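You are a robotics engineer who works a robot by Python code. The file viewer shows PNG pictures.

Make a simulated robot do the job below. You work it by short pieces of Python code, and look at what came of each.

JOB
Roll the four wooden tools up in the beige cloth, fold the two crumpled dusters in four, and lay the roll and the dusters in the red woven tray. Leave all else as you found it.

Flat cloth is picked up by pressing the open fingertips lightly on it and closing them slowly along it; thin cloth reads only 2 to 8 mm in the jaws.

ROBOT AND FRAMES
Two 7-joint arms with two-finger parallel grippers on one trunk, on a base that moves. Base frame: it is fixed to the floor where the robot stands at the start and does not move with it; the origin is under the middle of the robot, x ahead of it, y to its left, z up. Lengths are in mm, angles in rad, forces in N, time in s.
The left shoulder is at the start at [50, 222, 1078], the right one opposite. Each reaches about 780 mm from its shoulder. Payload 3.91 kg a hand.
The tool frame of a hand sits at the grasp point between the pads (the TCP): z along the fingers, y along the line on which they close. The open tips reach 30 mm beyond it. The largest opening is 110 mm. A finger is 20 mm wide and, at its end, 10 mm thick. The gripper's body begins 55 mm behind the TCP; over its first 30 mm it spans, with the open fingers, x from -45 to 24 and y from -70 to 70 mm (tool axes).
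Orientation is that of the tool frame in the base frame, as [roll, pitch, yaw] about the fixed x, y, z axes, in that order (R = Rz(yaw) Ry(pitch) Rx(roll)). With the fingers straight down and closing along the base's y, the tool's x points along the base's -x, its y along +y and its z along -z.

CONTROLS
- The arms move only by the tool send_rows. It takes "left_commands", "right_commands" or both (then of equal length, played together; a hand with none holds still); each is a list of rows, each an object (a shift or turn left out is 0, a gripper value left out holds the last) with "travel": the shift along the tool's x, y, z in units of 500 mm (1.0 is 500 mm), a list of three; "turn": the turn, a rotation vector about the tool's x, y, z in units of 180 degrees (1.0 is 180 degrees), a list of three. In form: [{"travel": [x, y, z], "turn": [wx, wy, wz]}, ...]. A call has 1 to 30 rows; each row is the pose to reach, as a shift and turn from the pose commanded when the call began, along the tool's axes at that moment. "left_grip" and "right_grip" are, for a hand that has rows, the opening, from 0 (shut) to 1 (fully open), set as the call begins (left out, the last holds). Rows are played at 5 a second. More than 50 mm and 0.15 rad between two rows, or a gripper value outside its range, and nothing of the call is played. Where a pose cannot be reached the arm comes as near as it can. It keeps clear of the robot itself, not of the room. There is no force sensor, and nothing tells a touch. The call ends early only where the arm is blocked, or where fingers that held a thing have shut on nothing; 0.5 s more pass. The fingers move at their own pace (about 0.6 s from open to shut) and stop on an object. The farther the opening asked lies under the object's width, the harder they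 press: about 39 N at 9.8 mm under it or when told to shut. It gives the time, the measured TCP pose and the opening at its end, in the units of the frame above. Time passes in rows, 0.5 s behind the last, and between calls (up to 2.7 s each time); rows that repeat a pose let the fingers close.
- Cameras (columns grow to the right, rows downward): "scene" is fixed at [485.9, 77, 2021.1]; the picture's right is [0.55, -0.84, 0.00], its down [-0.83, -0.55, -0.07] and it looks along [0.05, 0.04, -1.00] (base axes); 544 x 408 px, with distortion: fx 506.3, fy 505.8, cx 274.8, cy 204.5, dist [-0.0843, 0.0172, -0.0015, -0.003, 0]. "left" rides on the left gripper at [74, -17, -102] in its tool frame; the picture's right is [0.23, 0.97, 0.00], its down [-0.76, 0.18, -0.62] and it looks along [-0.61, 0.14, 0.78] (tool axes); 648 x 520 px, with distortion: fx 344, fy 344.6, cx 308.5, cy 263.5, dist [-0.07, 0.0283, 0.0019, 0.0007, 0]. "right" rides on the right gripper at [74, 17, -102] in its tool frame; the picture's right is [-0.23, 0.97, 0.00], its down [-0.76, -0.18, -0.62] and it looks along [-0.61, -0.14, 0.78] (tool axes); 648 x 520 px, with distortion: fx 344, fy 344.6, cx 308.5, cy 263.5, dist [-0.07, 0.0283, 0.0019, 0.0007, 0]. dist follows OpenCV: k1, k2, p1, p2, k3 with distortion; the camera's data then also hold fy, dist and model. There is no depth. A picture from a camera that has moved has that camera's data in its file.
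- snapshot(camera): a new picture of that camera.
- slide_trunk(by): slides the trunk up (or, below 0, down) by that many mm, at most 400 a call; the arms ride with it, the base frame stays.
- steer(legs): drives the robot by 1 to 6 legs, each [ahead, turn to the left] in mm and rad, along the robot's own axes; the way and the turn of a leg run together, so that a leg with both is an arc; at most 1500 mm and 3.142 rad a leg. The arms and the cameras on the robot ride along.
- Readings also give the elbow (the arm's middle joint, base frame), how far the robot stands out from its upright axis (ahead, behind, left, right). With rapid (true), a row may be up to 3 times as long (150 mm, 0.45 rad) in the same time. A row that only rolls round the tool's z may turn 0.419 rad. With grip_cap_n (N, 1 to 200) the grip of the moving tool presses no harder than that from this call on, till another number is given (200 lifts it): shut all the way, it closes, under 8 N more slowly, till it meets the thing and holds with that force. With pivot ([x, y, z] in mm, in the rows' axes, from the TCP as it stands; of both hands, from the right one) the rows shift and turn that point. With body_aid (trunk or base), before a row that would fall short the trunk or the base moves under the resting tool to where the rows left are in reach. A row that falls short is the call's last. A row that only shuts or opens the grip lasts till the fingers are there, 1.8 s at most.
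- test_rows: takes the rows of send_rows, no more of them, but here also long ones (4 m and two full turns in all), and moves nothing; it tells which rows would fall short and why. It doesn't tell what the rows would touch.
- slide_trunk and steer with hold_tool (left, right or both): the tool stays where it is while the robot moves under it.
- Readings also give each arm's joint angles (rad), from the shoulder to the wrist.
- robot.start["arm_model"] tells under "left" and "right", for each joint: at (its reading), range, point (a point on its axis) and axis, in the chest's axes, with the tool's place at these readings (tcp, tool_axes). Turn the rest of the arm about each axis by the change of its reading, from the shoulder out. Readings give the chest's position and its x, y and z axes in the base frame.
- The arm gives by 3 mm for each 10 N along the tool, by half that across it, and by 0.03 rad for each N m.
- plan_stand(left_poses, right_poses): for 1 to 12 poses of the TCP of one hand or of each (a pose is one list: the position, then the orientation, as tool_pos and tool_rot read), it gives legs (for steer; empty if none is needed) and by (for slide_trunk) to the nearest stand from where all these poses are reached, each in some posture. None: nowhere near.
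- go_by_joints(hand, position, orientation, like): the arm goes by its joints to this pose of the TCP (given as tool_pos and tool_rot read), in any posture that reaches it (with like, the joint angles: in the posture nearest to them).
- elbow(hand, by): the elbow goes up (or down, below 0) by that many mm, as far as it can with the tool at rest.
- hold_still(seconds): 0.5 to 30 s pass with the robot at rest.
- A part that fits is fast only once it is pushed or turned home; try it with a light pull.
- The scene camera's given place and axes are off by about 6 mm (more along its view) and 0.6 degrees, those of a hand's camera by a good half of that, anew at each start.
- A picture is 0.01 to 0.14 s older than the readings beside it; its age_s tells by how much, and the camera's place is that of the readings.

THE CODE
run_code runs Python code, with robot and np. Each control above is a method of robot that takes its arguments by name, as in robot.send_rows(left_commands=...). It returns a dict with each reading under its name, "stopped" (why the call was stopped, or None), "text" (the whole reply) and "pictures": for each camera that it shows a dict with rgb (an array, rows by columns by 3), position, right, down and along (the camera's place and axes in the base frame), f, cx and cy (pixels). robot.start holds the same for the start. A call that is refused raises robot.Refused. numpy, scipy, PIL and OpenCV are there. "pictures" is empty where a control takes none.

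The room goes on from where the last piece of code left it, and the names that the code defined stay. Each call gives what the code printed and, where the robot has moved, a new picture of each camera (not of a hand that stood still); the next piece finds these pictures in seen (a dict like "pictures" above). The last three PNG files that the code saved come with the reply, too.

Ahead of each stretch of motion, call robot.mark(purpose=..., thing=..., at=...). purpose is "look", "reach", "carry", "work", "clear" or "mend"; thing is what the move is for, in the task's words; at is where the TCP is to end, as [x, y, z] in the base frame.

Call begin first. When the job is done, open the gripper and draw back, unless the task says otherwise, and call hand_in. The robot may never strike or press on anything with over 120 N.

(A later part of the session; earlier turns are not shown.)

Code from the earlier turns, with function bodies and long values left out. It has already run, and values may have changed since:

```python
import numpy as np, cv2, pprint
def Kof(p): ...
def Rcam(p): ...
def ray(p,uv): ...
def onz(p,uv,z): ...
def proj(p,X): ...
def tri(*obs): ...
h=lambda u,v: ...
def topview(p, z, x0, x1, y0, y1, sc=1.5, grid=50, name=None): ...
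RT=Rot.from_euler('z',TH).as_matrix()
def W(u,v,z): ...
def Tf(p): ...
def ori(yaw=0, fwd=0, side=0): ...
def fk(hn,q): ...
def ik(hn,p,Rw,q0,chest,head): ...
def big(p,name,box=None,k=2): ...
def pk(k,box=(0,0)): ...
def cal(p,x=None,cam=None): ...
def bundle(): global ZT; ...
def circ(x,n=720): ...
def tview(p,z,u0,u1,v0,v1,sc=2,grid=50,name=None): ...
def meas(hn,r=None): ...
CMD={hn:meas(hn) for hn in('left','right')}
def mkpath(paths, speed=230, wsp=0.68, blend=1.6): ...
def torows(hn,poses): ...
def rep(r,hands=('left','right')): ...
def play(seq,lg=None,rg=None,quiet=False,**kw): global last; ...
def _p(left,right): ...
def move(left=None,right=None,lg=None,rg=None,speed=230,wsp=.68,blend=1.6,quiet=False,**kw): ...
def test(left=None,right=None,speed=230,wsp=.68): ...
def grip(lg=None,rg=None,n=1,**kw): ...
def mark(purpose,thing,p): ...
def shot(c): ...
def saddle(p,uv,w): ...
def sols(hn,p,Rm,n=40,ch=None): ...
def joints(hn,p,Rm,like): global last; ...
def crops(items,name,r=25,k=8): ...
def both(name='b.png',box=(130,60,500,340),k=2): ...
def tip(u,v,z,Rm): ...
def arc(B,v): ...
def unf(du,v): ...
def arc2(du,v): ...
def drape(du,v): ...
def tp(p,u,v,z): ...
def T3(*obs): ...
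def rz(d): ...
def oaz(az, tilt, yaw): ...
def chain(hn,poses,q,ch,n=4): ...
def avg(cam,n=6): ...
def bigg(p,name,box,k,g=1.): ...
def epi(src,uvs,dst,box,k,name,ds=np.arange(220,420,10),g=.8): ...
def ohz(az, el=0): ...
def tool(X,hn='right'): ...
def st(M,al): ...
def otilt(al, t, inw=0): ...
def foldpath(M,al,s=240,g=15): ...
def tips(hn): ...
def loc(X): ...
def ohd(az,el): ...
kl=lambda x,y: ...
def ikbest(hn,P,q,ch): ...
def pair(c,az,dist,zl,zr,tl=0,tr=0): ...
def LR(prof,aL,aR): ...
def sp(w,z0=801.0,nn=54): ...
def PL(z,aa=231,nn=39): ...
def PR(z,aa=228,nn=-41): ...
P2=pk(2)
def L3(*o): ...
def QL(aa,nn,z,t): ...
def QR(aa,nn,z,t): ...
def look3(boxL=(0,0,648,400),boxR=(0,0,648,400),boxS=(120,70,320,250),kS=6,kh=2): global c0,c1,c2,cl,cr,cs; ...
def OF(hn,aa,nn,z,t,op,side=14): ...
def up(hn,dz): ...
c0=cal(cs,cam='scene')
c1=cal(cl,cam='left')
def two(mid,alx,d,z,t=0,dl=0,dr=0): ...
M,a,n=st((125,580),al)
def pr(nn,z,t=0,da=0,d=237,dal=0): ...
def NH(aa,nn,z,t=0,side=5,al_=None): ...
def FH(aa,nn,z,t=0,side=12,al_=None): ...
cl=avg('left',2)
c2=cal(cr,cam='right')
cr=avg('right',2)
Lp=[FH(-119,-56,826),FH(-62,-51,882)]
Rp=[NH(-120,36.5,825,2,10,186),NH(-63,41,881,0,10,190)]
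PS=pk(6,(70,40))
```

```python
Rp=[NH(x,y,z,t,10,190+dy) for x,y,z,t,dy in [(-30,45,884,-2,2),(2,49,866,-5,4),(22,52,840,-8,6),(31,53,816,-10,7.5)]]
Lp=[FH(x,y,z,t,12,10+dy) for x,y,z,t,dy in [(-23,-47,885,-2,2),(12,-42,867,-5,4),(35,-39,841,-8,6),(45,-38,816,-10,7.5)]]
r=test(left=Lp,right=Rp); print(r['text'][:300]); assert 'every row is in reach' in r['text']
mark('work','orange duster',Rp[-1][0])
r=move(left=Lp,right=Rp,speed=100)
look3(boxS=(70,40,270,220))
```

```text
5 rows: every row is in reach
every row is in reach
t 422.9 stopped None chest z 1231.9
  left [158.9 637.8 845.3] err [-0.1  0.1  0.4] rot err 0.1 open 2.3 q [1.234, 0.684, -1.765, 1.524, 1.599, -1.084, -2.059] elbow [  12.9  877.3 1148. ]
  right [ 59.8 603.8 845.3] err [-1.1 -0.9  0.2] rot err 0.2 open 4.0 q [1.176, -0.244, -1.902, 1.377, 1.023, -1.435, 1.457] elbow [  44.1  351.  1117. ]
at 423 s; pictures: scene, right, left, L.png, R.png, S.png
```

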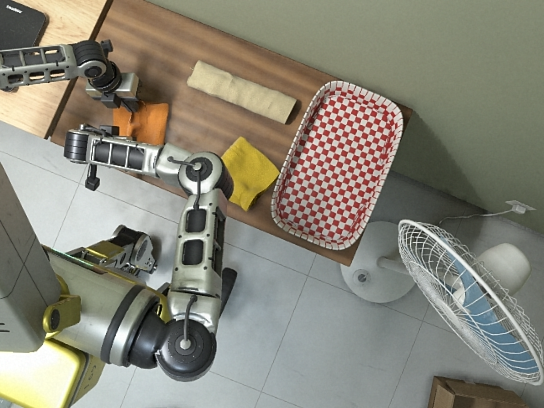

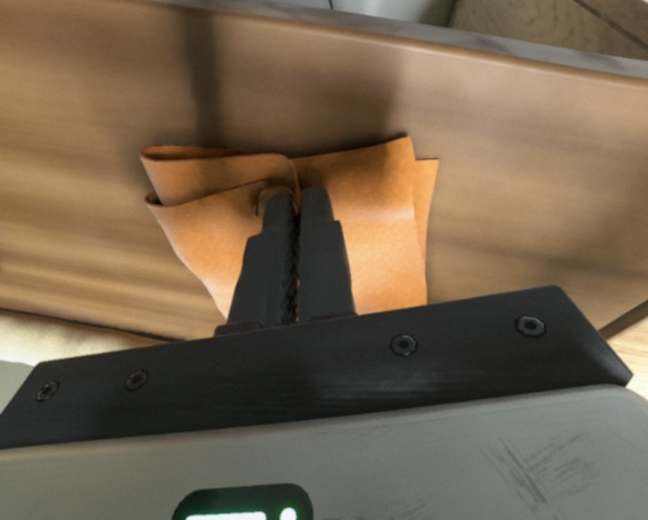

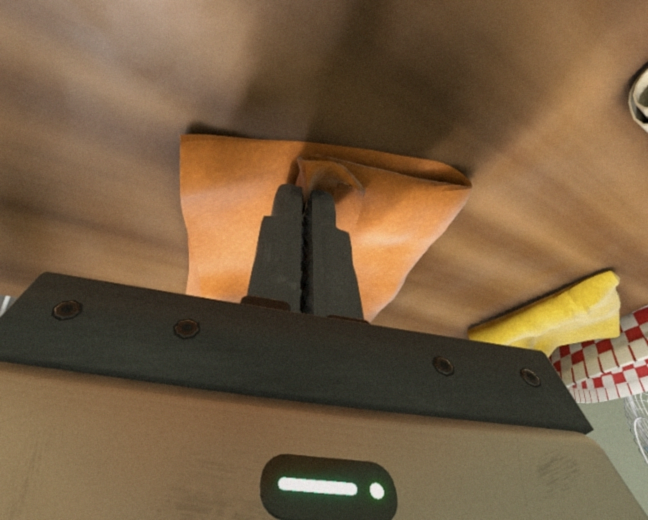

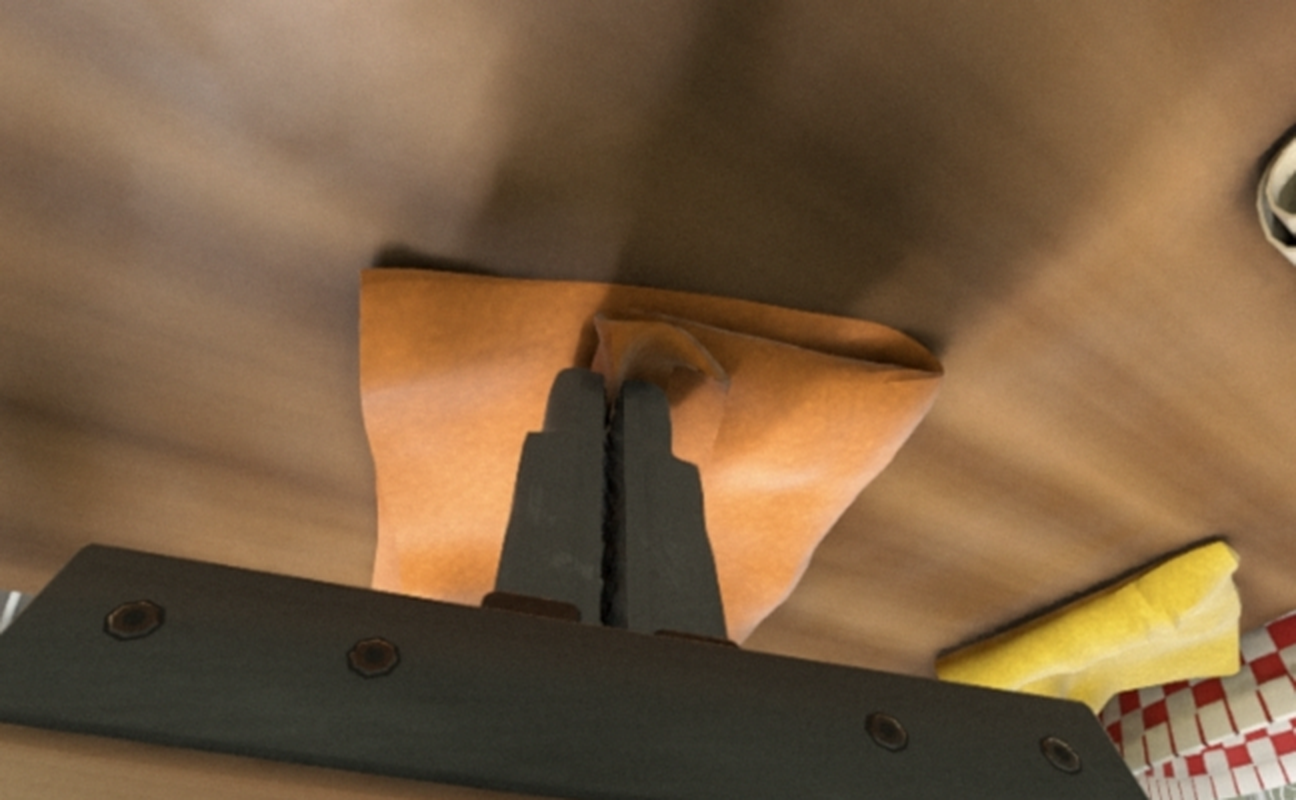

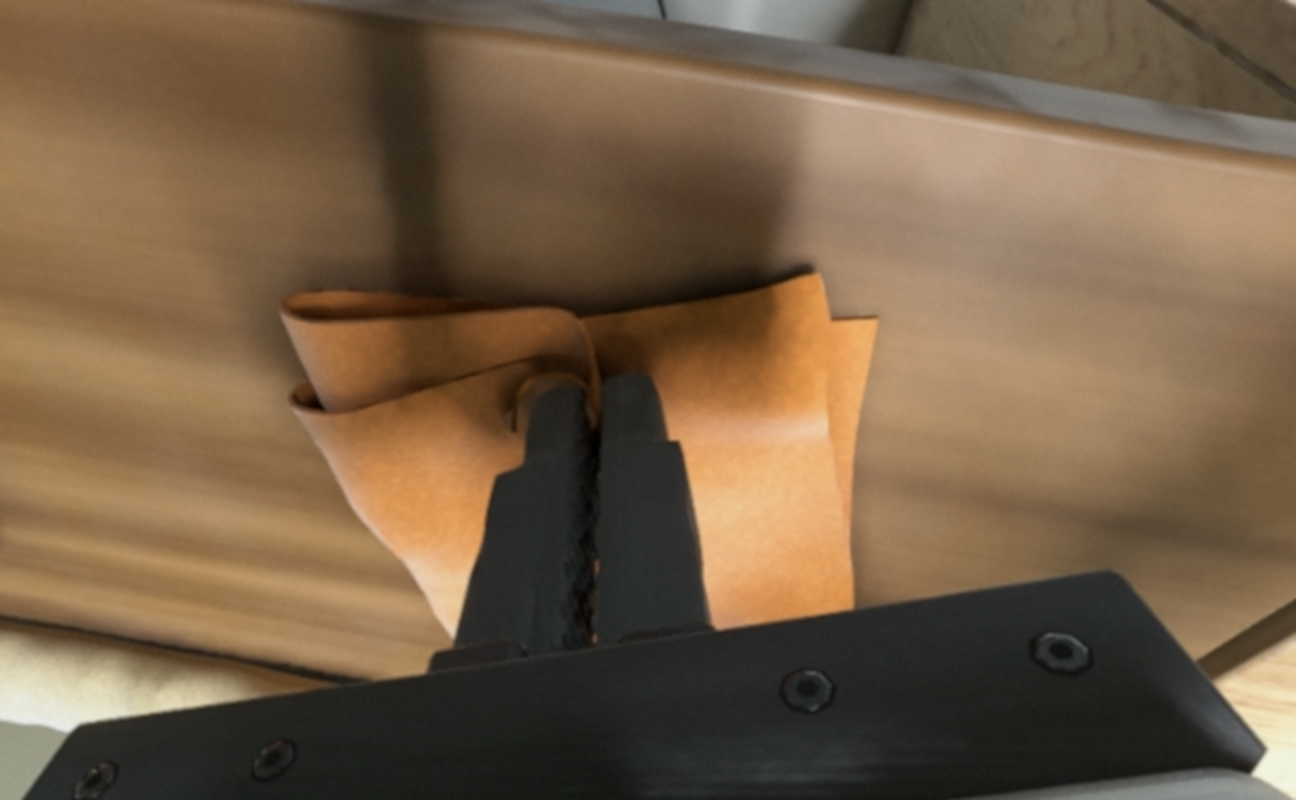

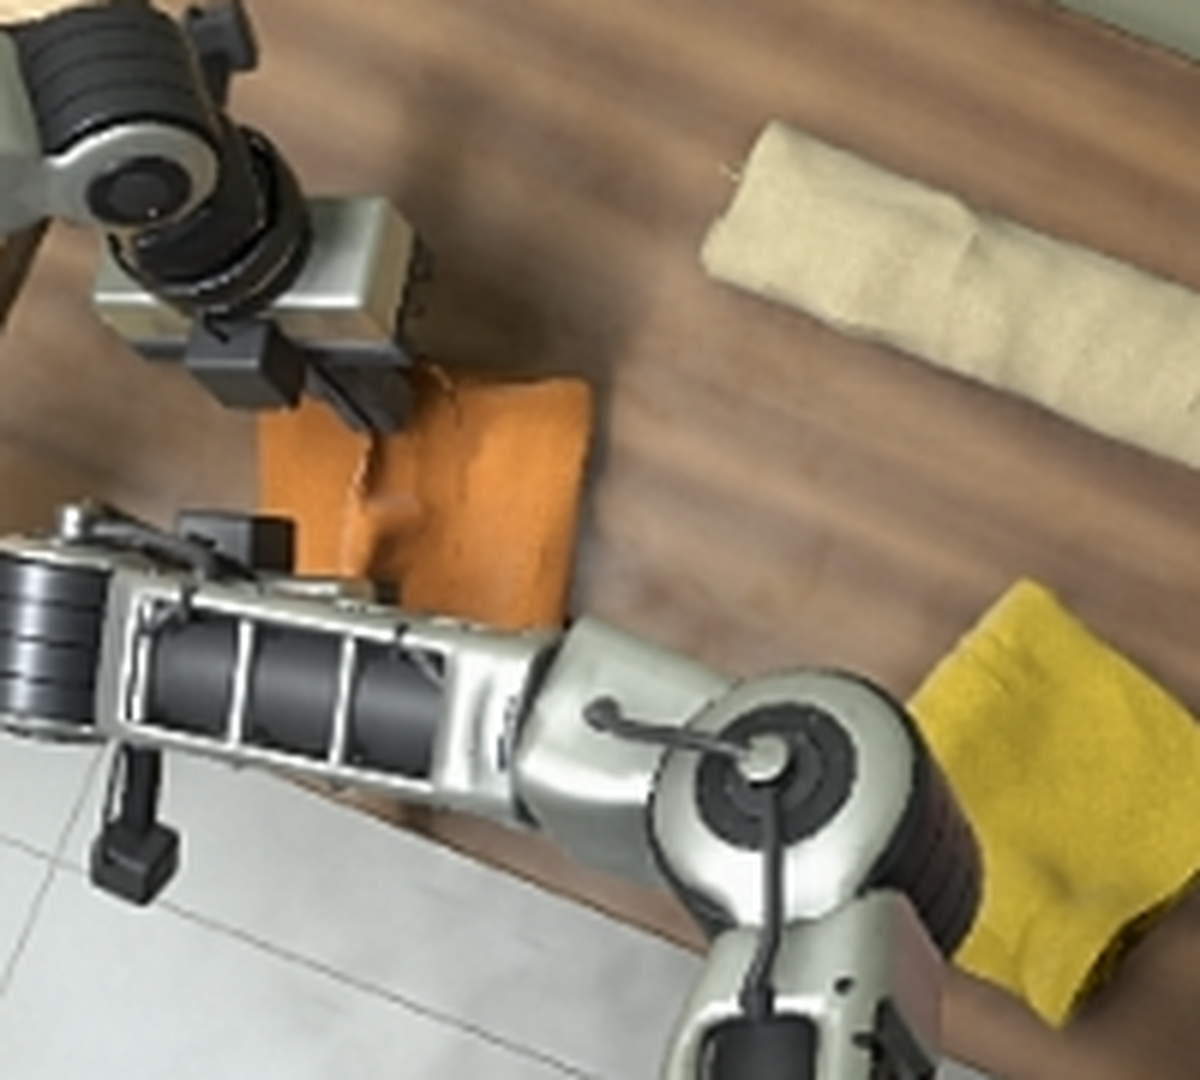

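```python
al=107.5; Mold,aold,nold=M,a,n
M,a,n=st((125,580),al)
pN=loc(tips('right')); pF=loc(tips('left')); print(pN,pF)
Rp=[NH(pN[0]+1,pN[1],818,-8,10),NH(pN[0]+2,pN[1],826,-3,10),NH(pN[0]+2,pN[1],840,4,10),NH(pN[0]+2,pN[1],852,12,10)]
Lp=[FH(pF[0]+1,pF[1],818,-8,12),FH(pF[0]+2,pF[1],826,-3,12),FH(pF[0]+2,pF[1],840,4,12),FH(pF[0]+2,pF[1],852,12,12)]
mark('clear','orange duster',Rp[-1][0])
r=play({'left':[CMD['left']]+Lp,'right':[CMD['right']]+Rp},lg=70,rg=70,grip_cap_n=200)
look3(boxS=(70,40,270,220))
```

```text
[ 37.7  48.5 816. ] [ 39.7 -43.5 816. ]
t 424.8 stopped None chest z 1233.3
  left [161.6 629.3 880.7] err [-0.2  0.4 -0. ] rot err 0.3 open 70.4 q [1.368, 0.461, -1.843, 1.422, 1.585, -1.442, -1.836] elbow [  52.8  819.8 1173. ]
  right [ 62.8 595.9 881.3] err [-0.9  0.   0.4] rot err 0.3 open 70.0 q [1.19, 0.049, -1.77, 1.674, 1.016, -1.173, 1.45] elbow [  60.2  265.4 1119. ]
at 425 s; pictures: scene, right, left, L.png, R.png, S.png
```

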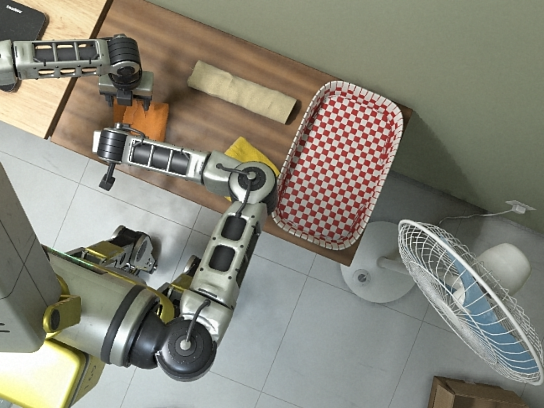

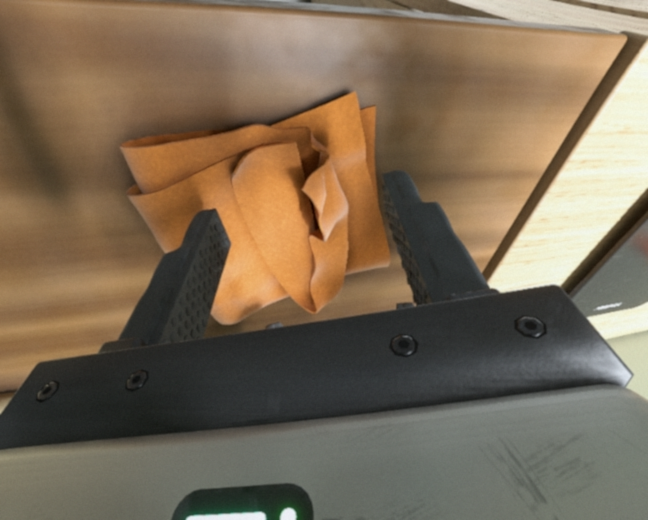

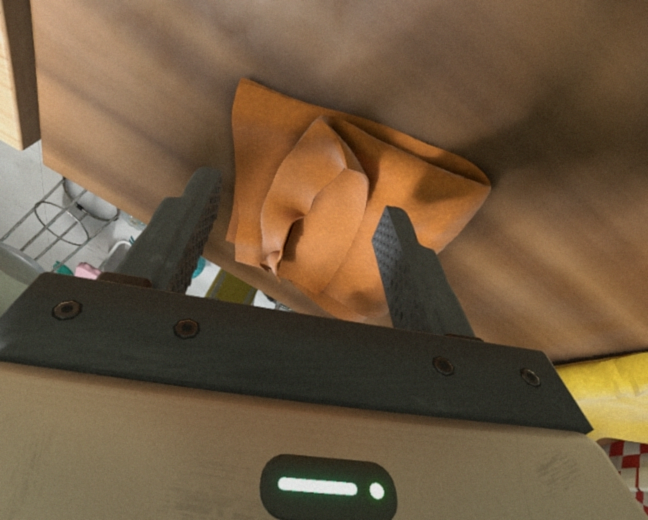

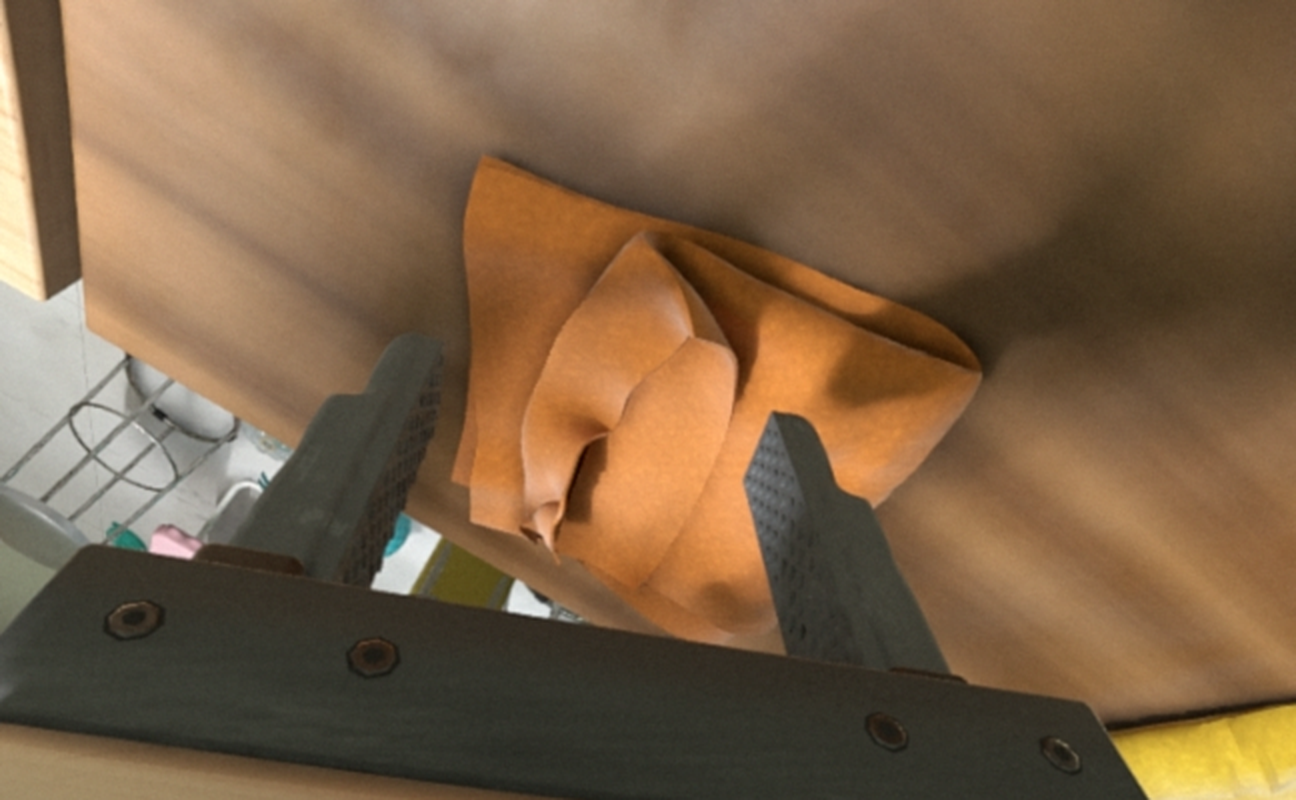

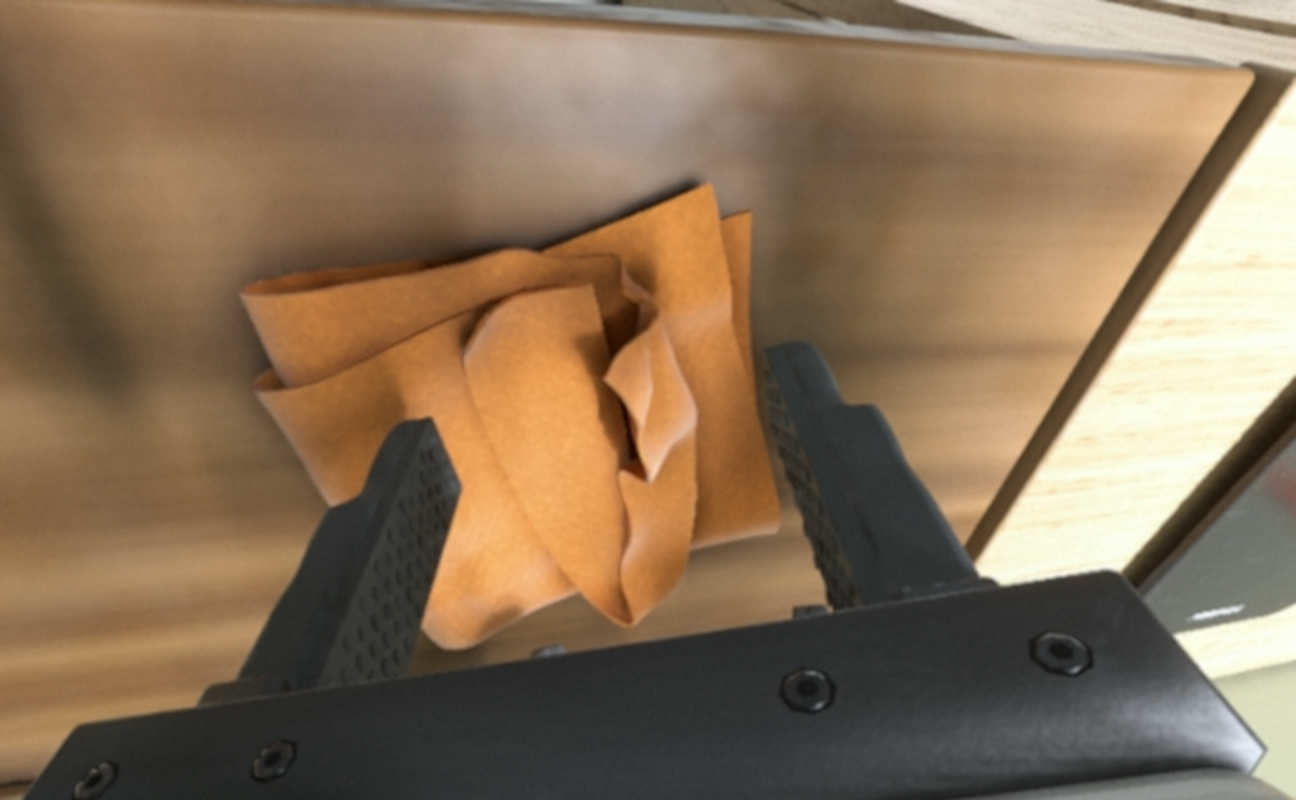

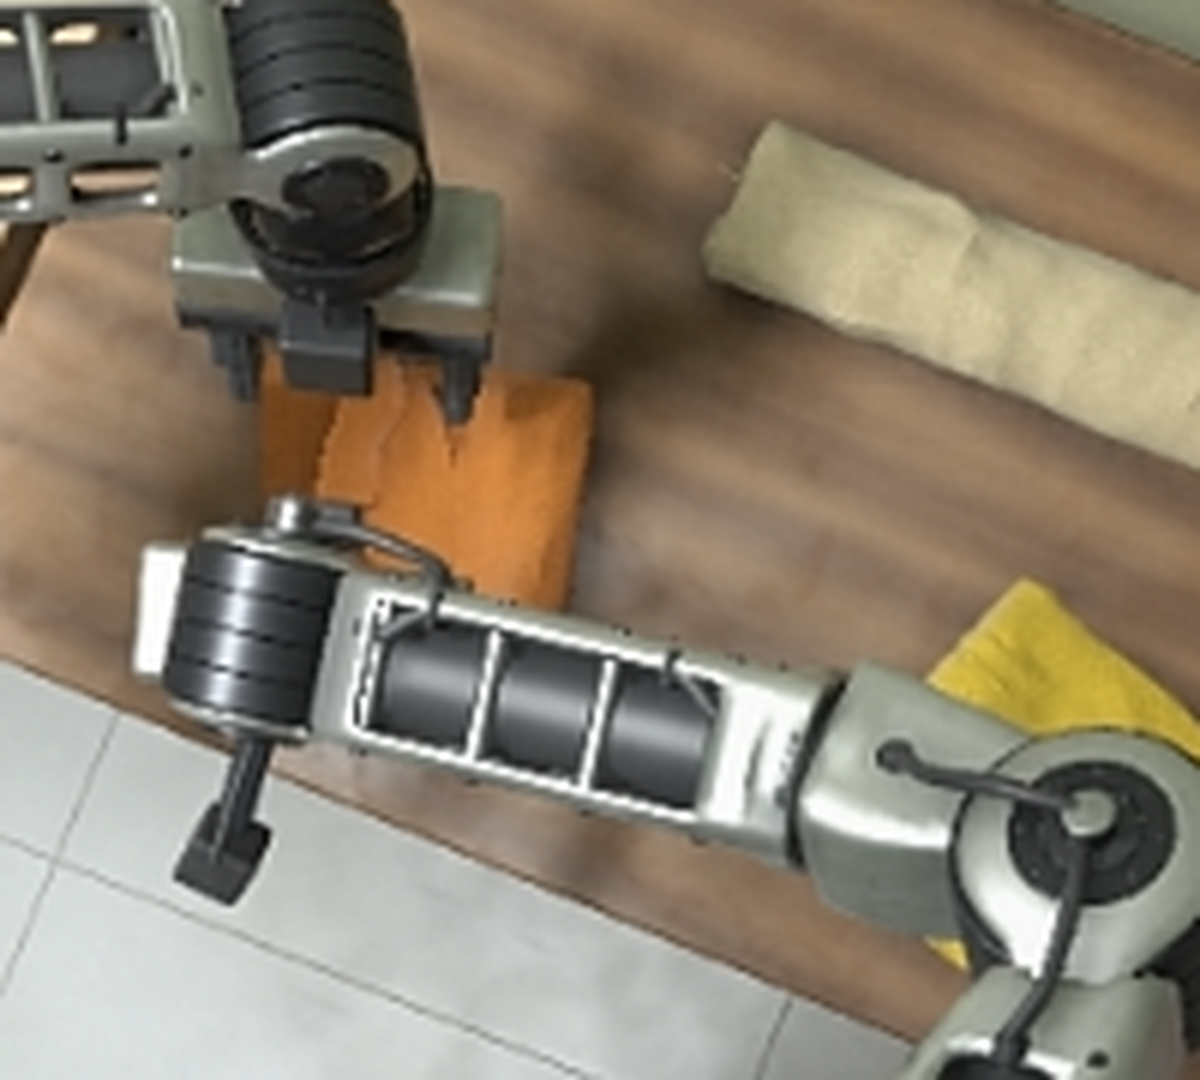

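```python
print('near corner',L3((c1,P2(640,588)),(c2,P2(465,362))))
print('far loop end',L3((c1,P2(690,336)),(c2,P2(627,627))))
print('far crease',L3((c1,P2(645,232)),(c2,P2(690,560))))
for q in [(735,360),(728,430),(700,505)]:
    print('L',q,loc(Tf(onz(c1,P2(*q),812))),loc(Tf(onz(c1,P2(*q),822))))
for q in [(480,430),(515,500),(570,578)]:
    print('R',q,loc(Tf(onz(c2,P2(*q),812))),loc(Tf(onz(c2,P2(*q),822))))
print('crease near',loc(Tf(onz(c2,P2(595,288),810))),loc(Tf(onz(c2,P2(620,258),808))))
print('end',loc(Tf(onz(c2,P2(750,211),802))),loc(Tf(onz(c1,P2(484,156),808))))
print('fold',loc(Tf(onz(c2,P2(256,387),812))),loc(Tf(onz(c1,P2(981,373),806))))
bigg(cl,'L.png',(220,100,420,330),5,.9)
```

```text
near corner (array([ 14.9,  54.3, 818.3]), [0.9, 0.9])
far loop end (array([ 29.5, -57.3, 831.2]), [1.2, 1.2])
far crease (array([ 54.1, -64.4, 806.1]), [4.7, 4.7])
L (735, 360) [ 17.2 -43.2 812. ] [ 18.3 -49.5 822. ]
L (728, 430) [ 11.  -20.9 812. ] [ 12.4 -28.7 822. ]
L (700, 505) [  8.7  11.  812. ] [ 10.3   1.1 822. ]
R (480, 430) [  8.9  28.8 812. ] [ 10.6  36.1 822. ]
R (515, 500) [  9.1  -0.6 812. ] [ 10.9   8.6 822. ]
R (570, 578) [ 14.6 -44.8 812. ] [ 16.  -32.8 822. ]
crease near [ 50.5  57.2 810. ] [ 58.7  61.7 808. ]
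end [ 95.3  59.7 802. ] [ 91.  -70.5 808. ]
fold [-36.6  63.4 812. ] [-41.6 -60.5 806. ]
at 425 s; pictures: L.png
```

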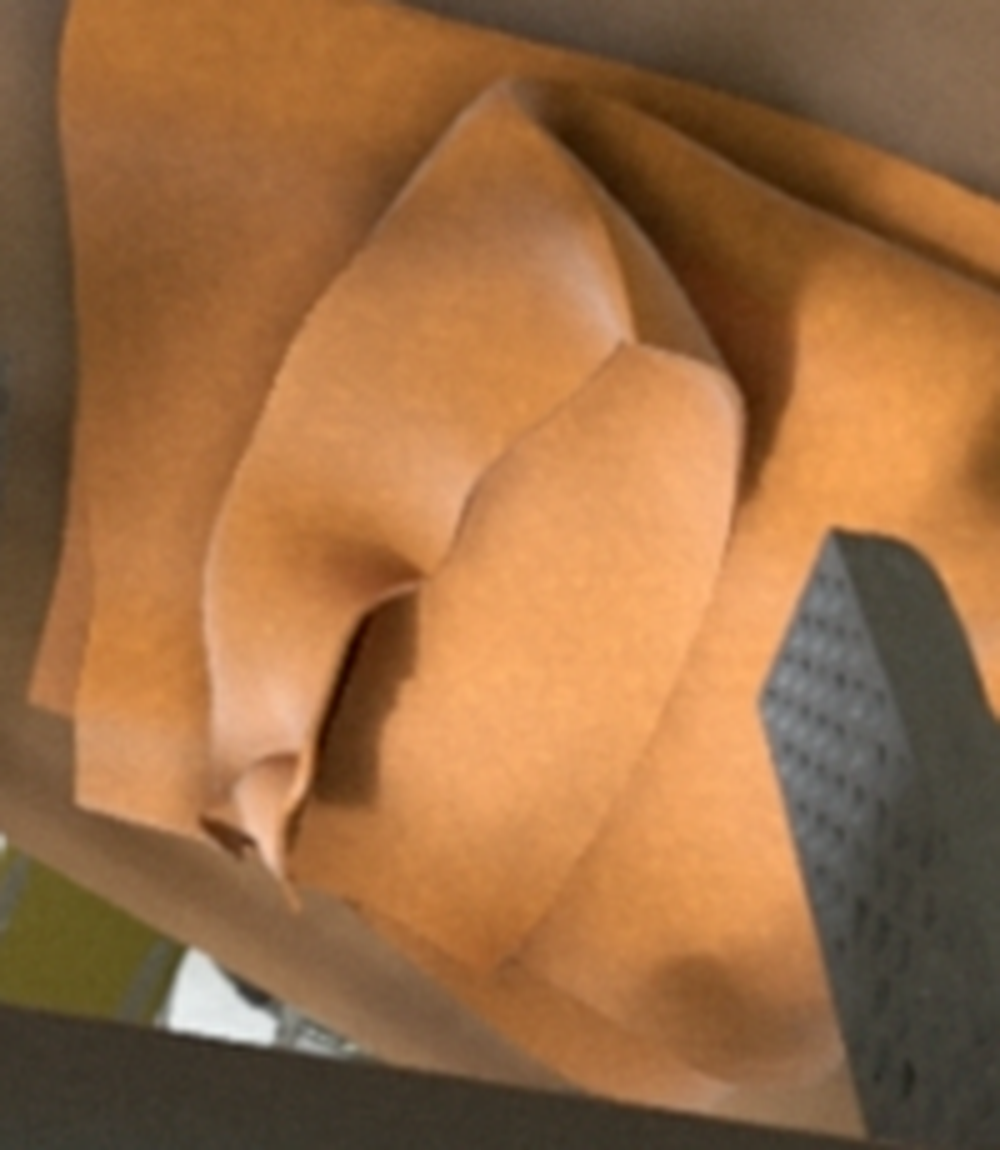

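```python
def OG(hn,aa,nn,z,t,op,side=12):
    p,Rm=(NH if hn=='right' else FH)(aa,nn,z,t,side)
    y=Rm[:,1]*np.sign(Rm[:,1]@(RT@a))
    return (p+y*op/2,Rm)
OP=70
Rp=[OG('right',-8,40,832,30,OP),OG('right',-6,38,810.5,30,OP)]
Lp=[OG('left',-6,-42,832,30,OP),OG('left',-2,-42,811.5,30,OP)]
Lp2=[OG('left',x,nn,z,30,OP) for x,nn,z in [(20,-42,811.5),(35,-41,816),(51,-40,828),(68,-40,828),(82,-40,820),(85,-40,813)]]
r=test(left=Lp+Lp2,right=Rp+[Rp[-1]]*6); print(r['text'][:300]); assert 'every row is in reach' in r['text']
mark('work','orange duster',Lp2[-1][0])
r=move(left=Lp,right=Rp,speed=80)
look3(boxS=(70,40,270,220))
```

```text
7 rows: every row is in reach
every row is in reach
t 426.5 stopped None chest z 1233.0
  left [166.7 607.3 854.7] err [-0.2 -0.2  0.3] rot err 0.1 open 70.4 q [1.302, 0.145, -1.927, 1.045, 1.578, -1.658, -1.833] elbow [  68.9  729.1 1147. ]
  right [ 79.1 575.2 853.6] err [-0.9 -0.7  0.2] rot err 0.5 open 69.8 q [1.065, 0.276, -1.742, 1.693, 1.002, -0.794, 1.281] elbow [  38.1  198.4 1089. ]
at 426 s; pictures: scene, right, left, L.png, R.png, S.png
```

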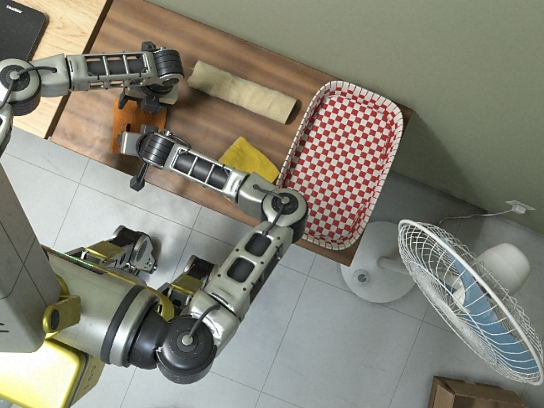

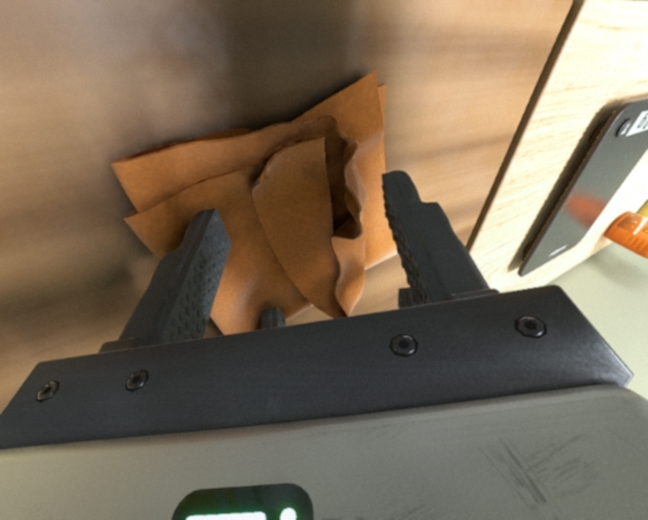

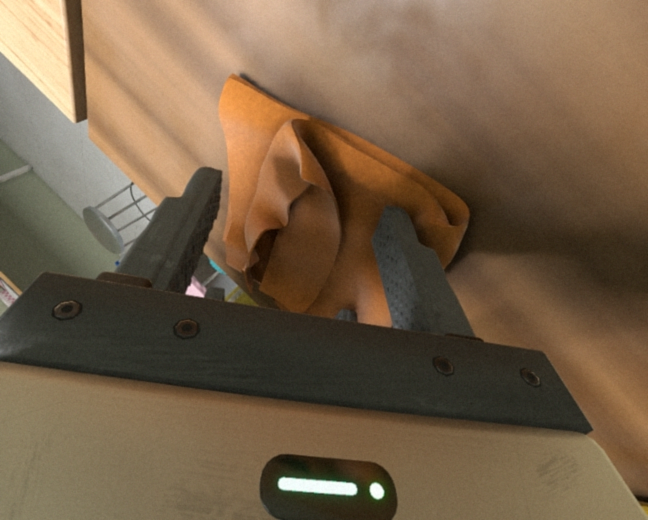

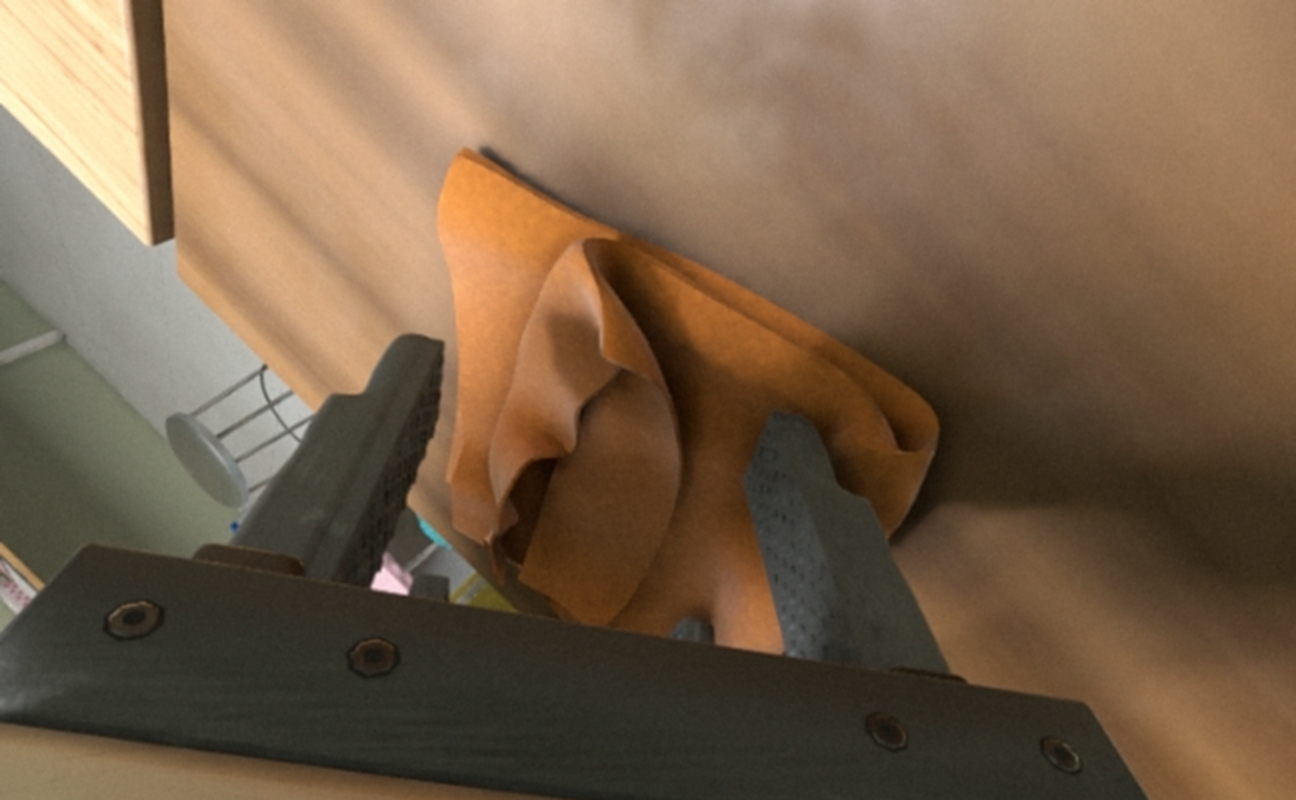

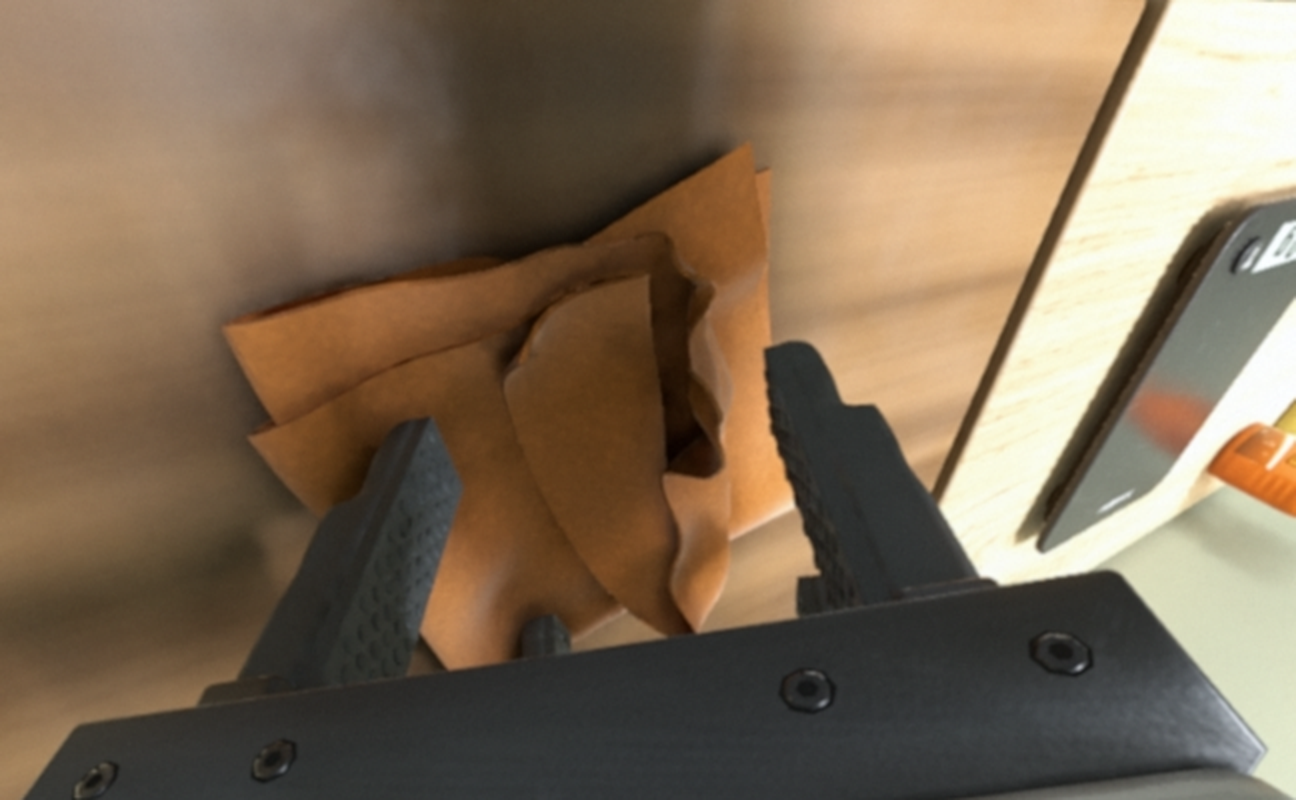

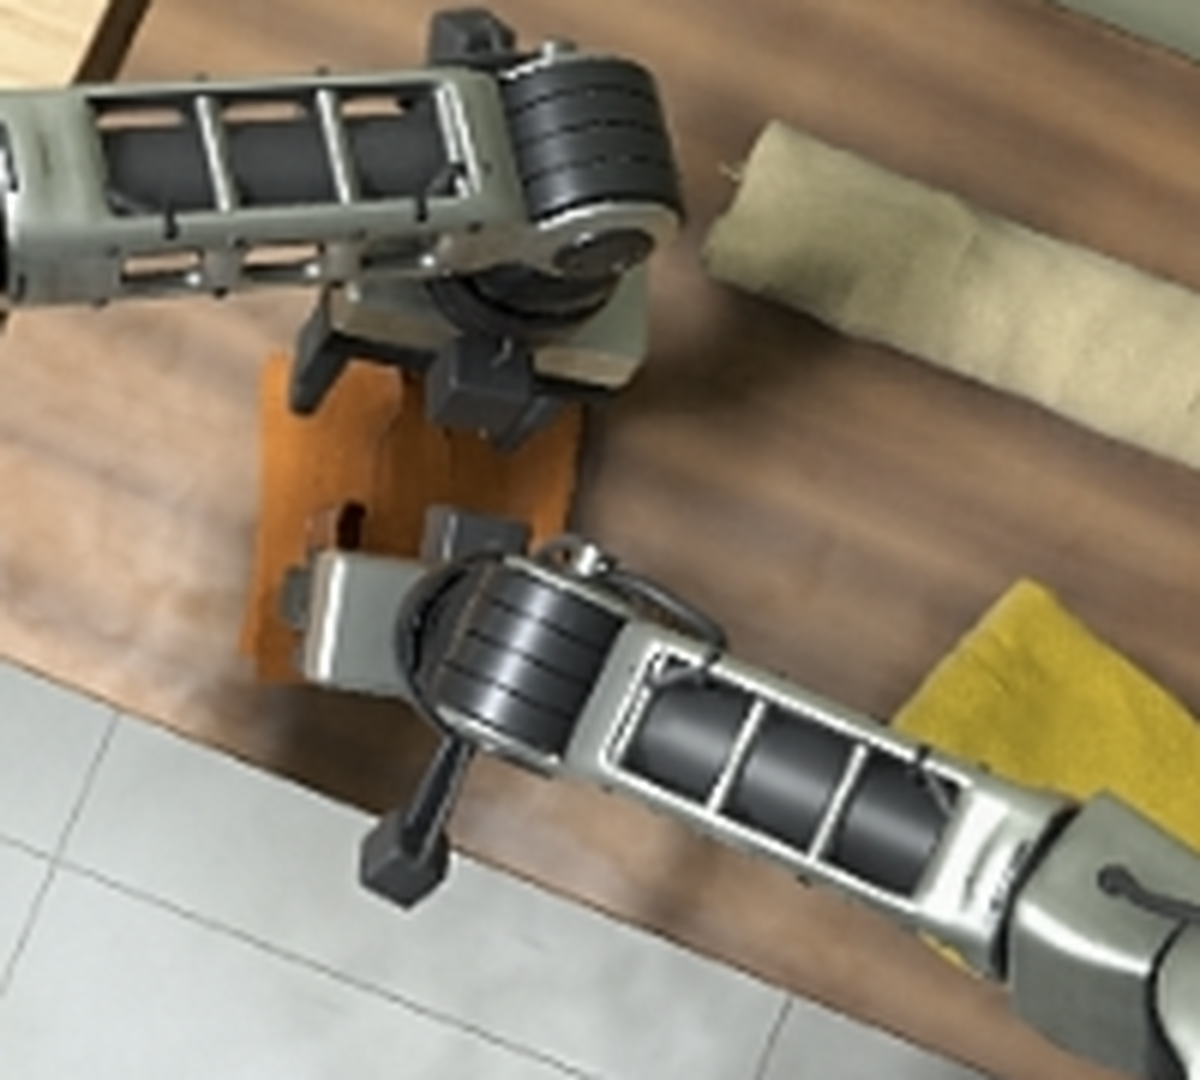

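```python
r=play({'right':[OG('right',-6,38,813,30,96)]},quiet=True)
r=play({'right':[OG('right',-6,38,812,30,96),OG('right',-6,38,808.0,30,96)]},rg=96)
r=move(left=Lp2,speed=50)
look3(boxS=(70,40,270,220))
```

```text
t 428.1 stopped None chest z 1233.1
  right [ 75.2 586.4 859.6] err [-1.3 -0.2  2.2] rot err 0.2 open 95.8 q [1.061, 0.246, -1.73, 1.691, 0.984, -0.815, 1.314] elbow [  38.7  206.4 1087. ]
t 430.8 stopped None chest z 1232.9
  left [138.7 689.5 857.2] err [-0.1 -0.4  1.3] rot err 0.2 open 70.3 q [1.363, 0.424, -1.998, 1.36, 1.552, -1.587, -1.798] elbow [  56.1  810.  1167. ]
at 431 s; pictures: scene, right, left, L.png, R.png, S.png
```

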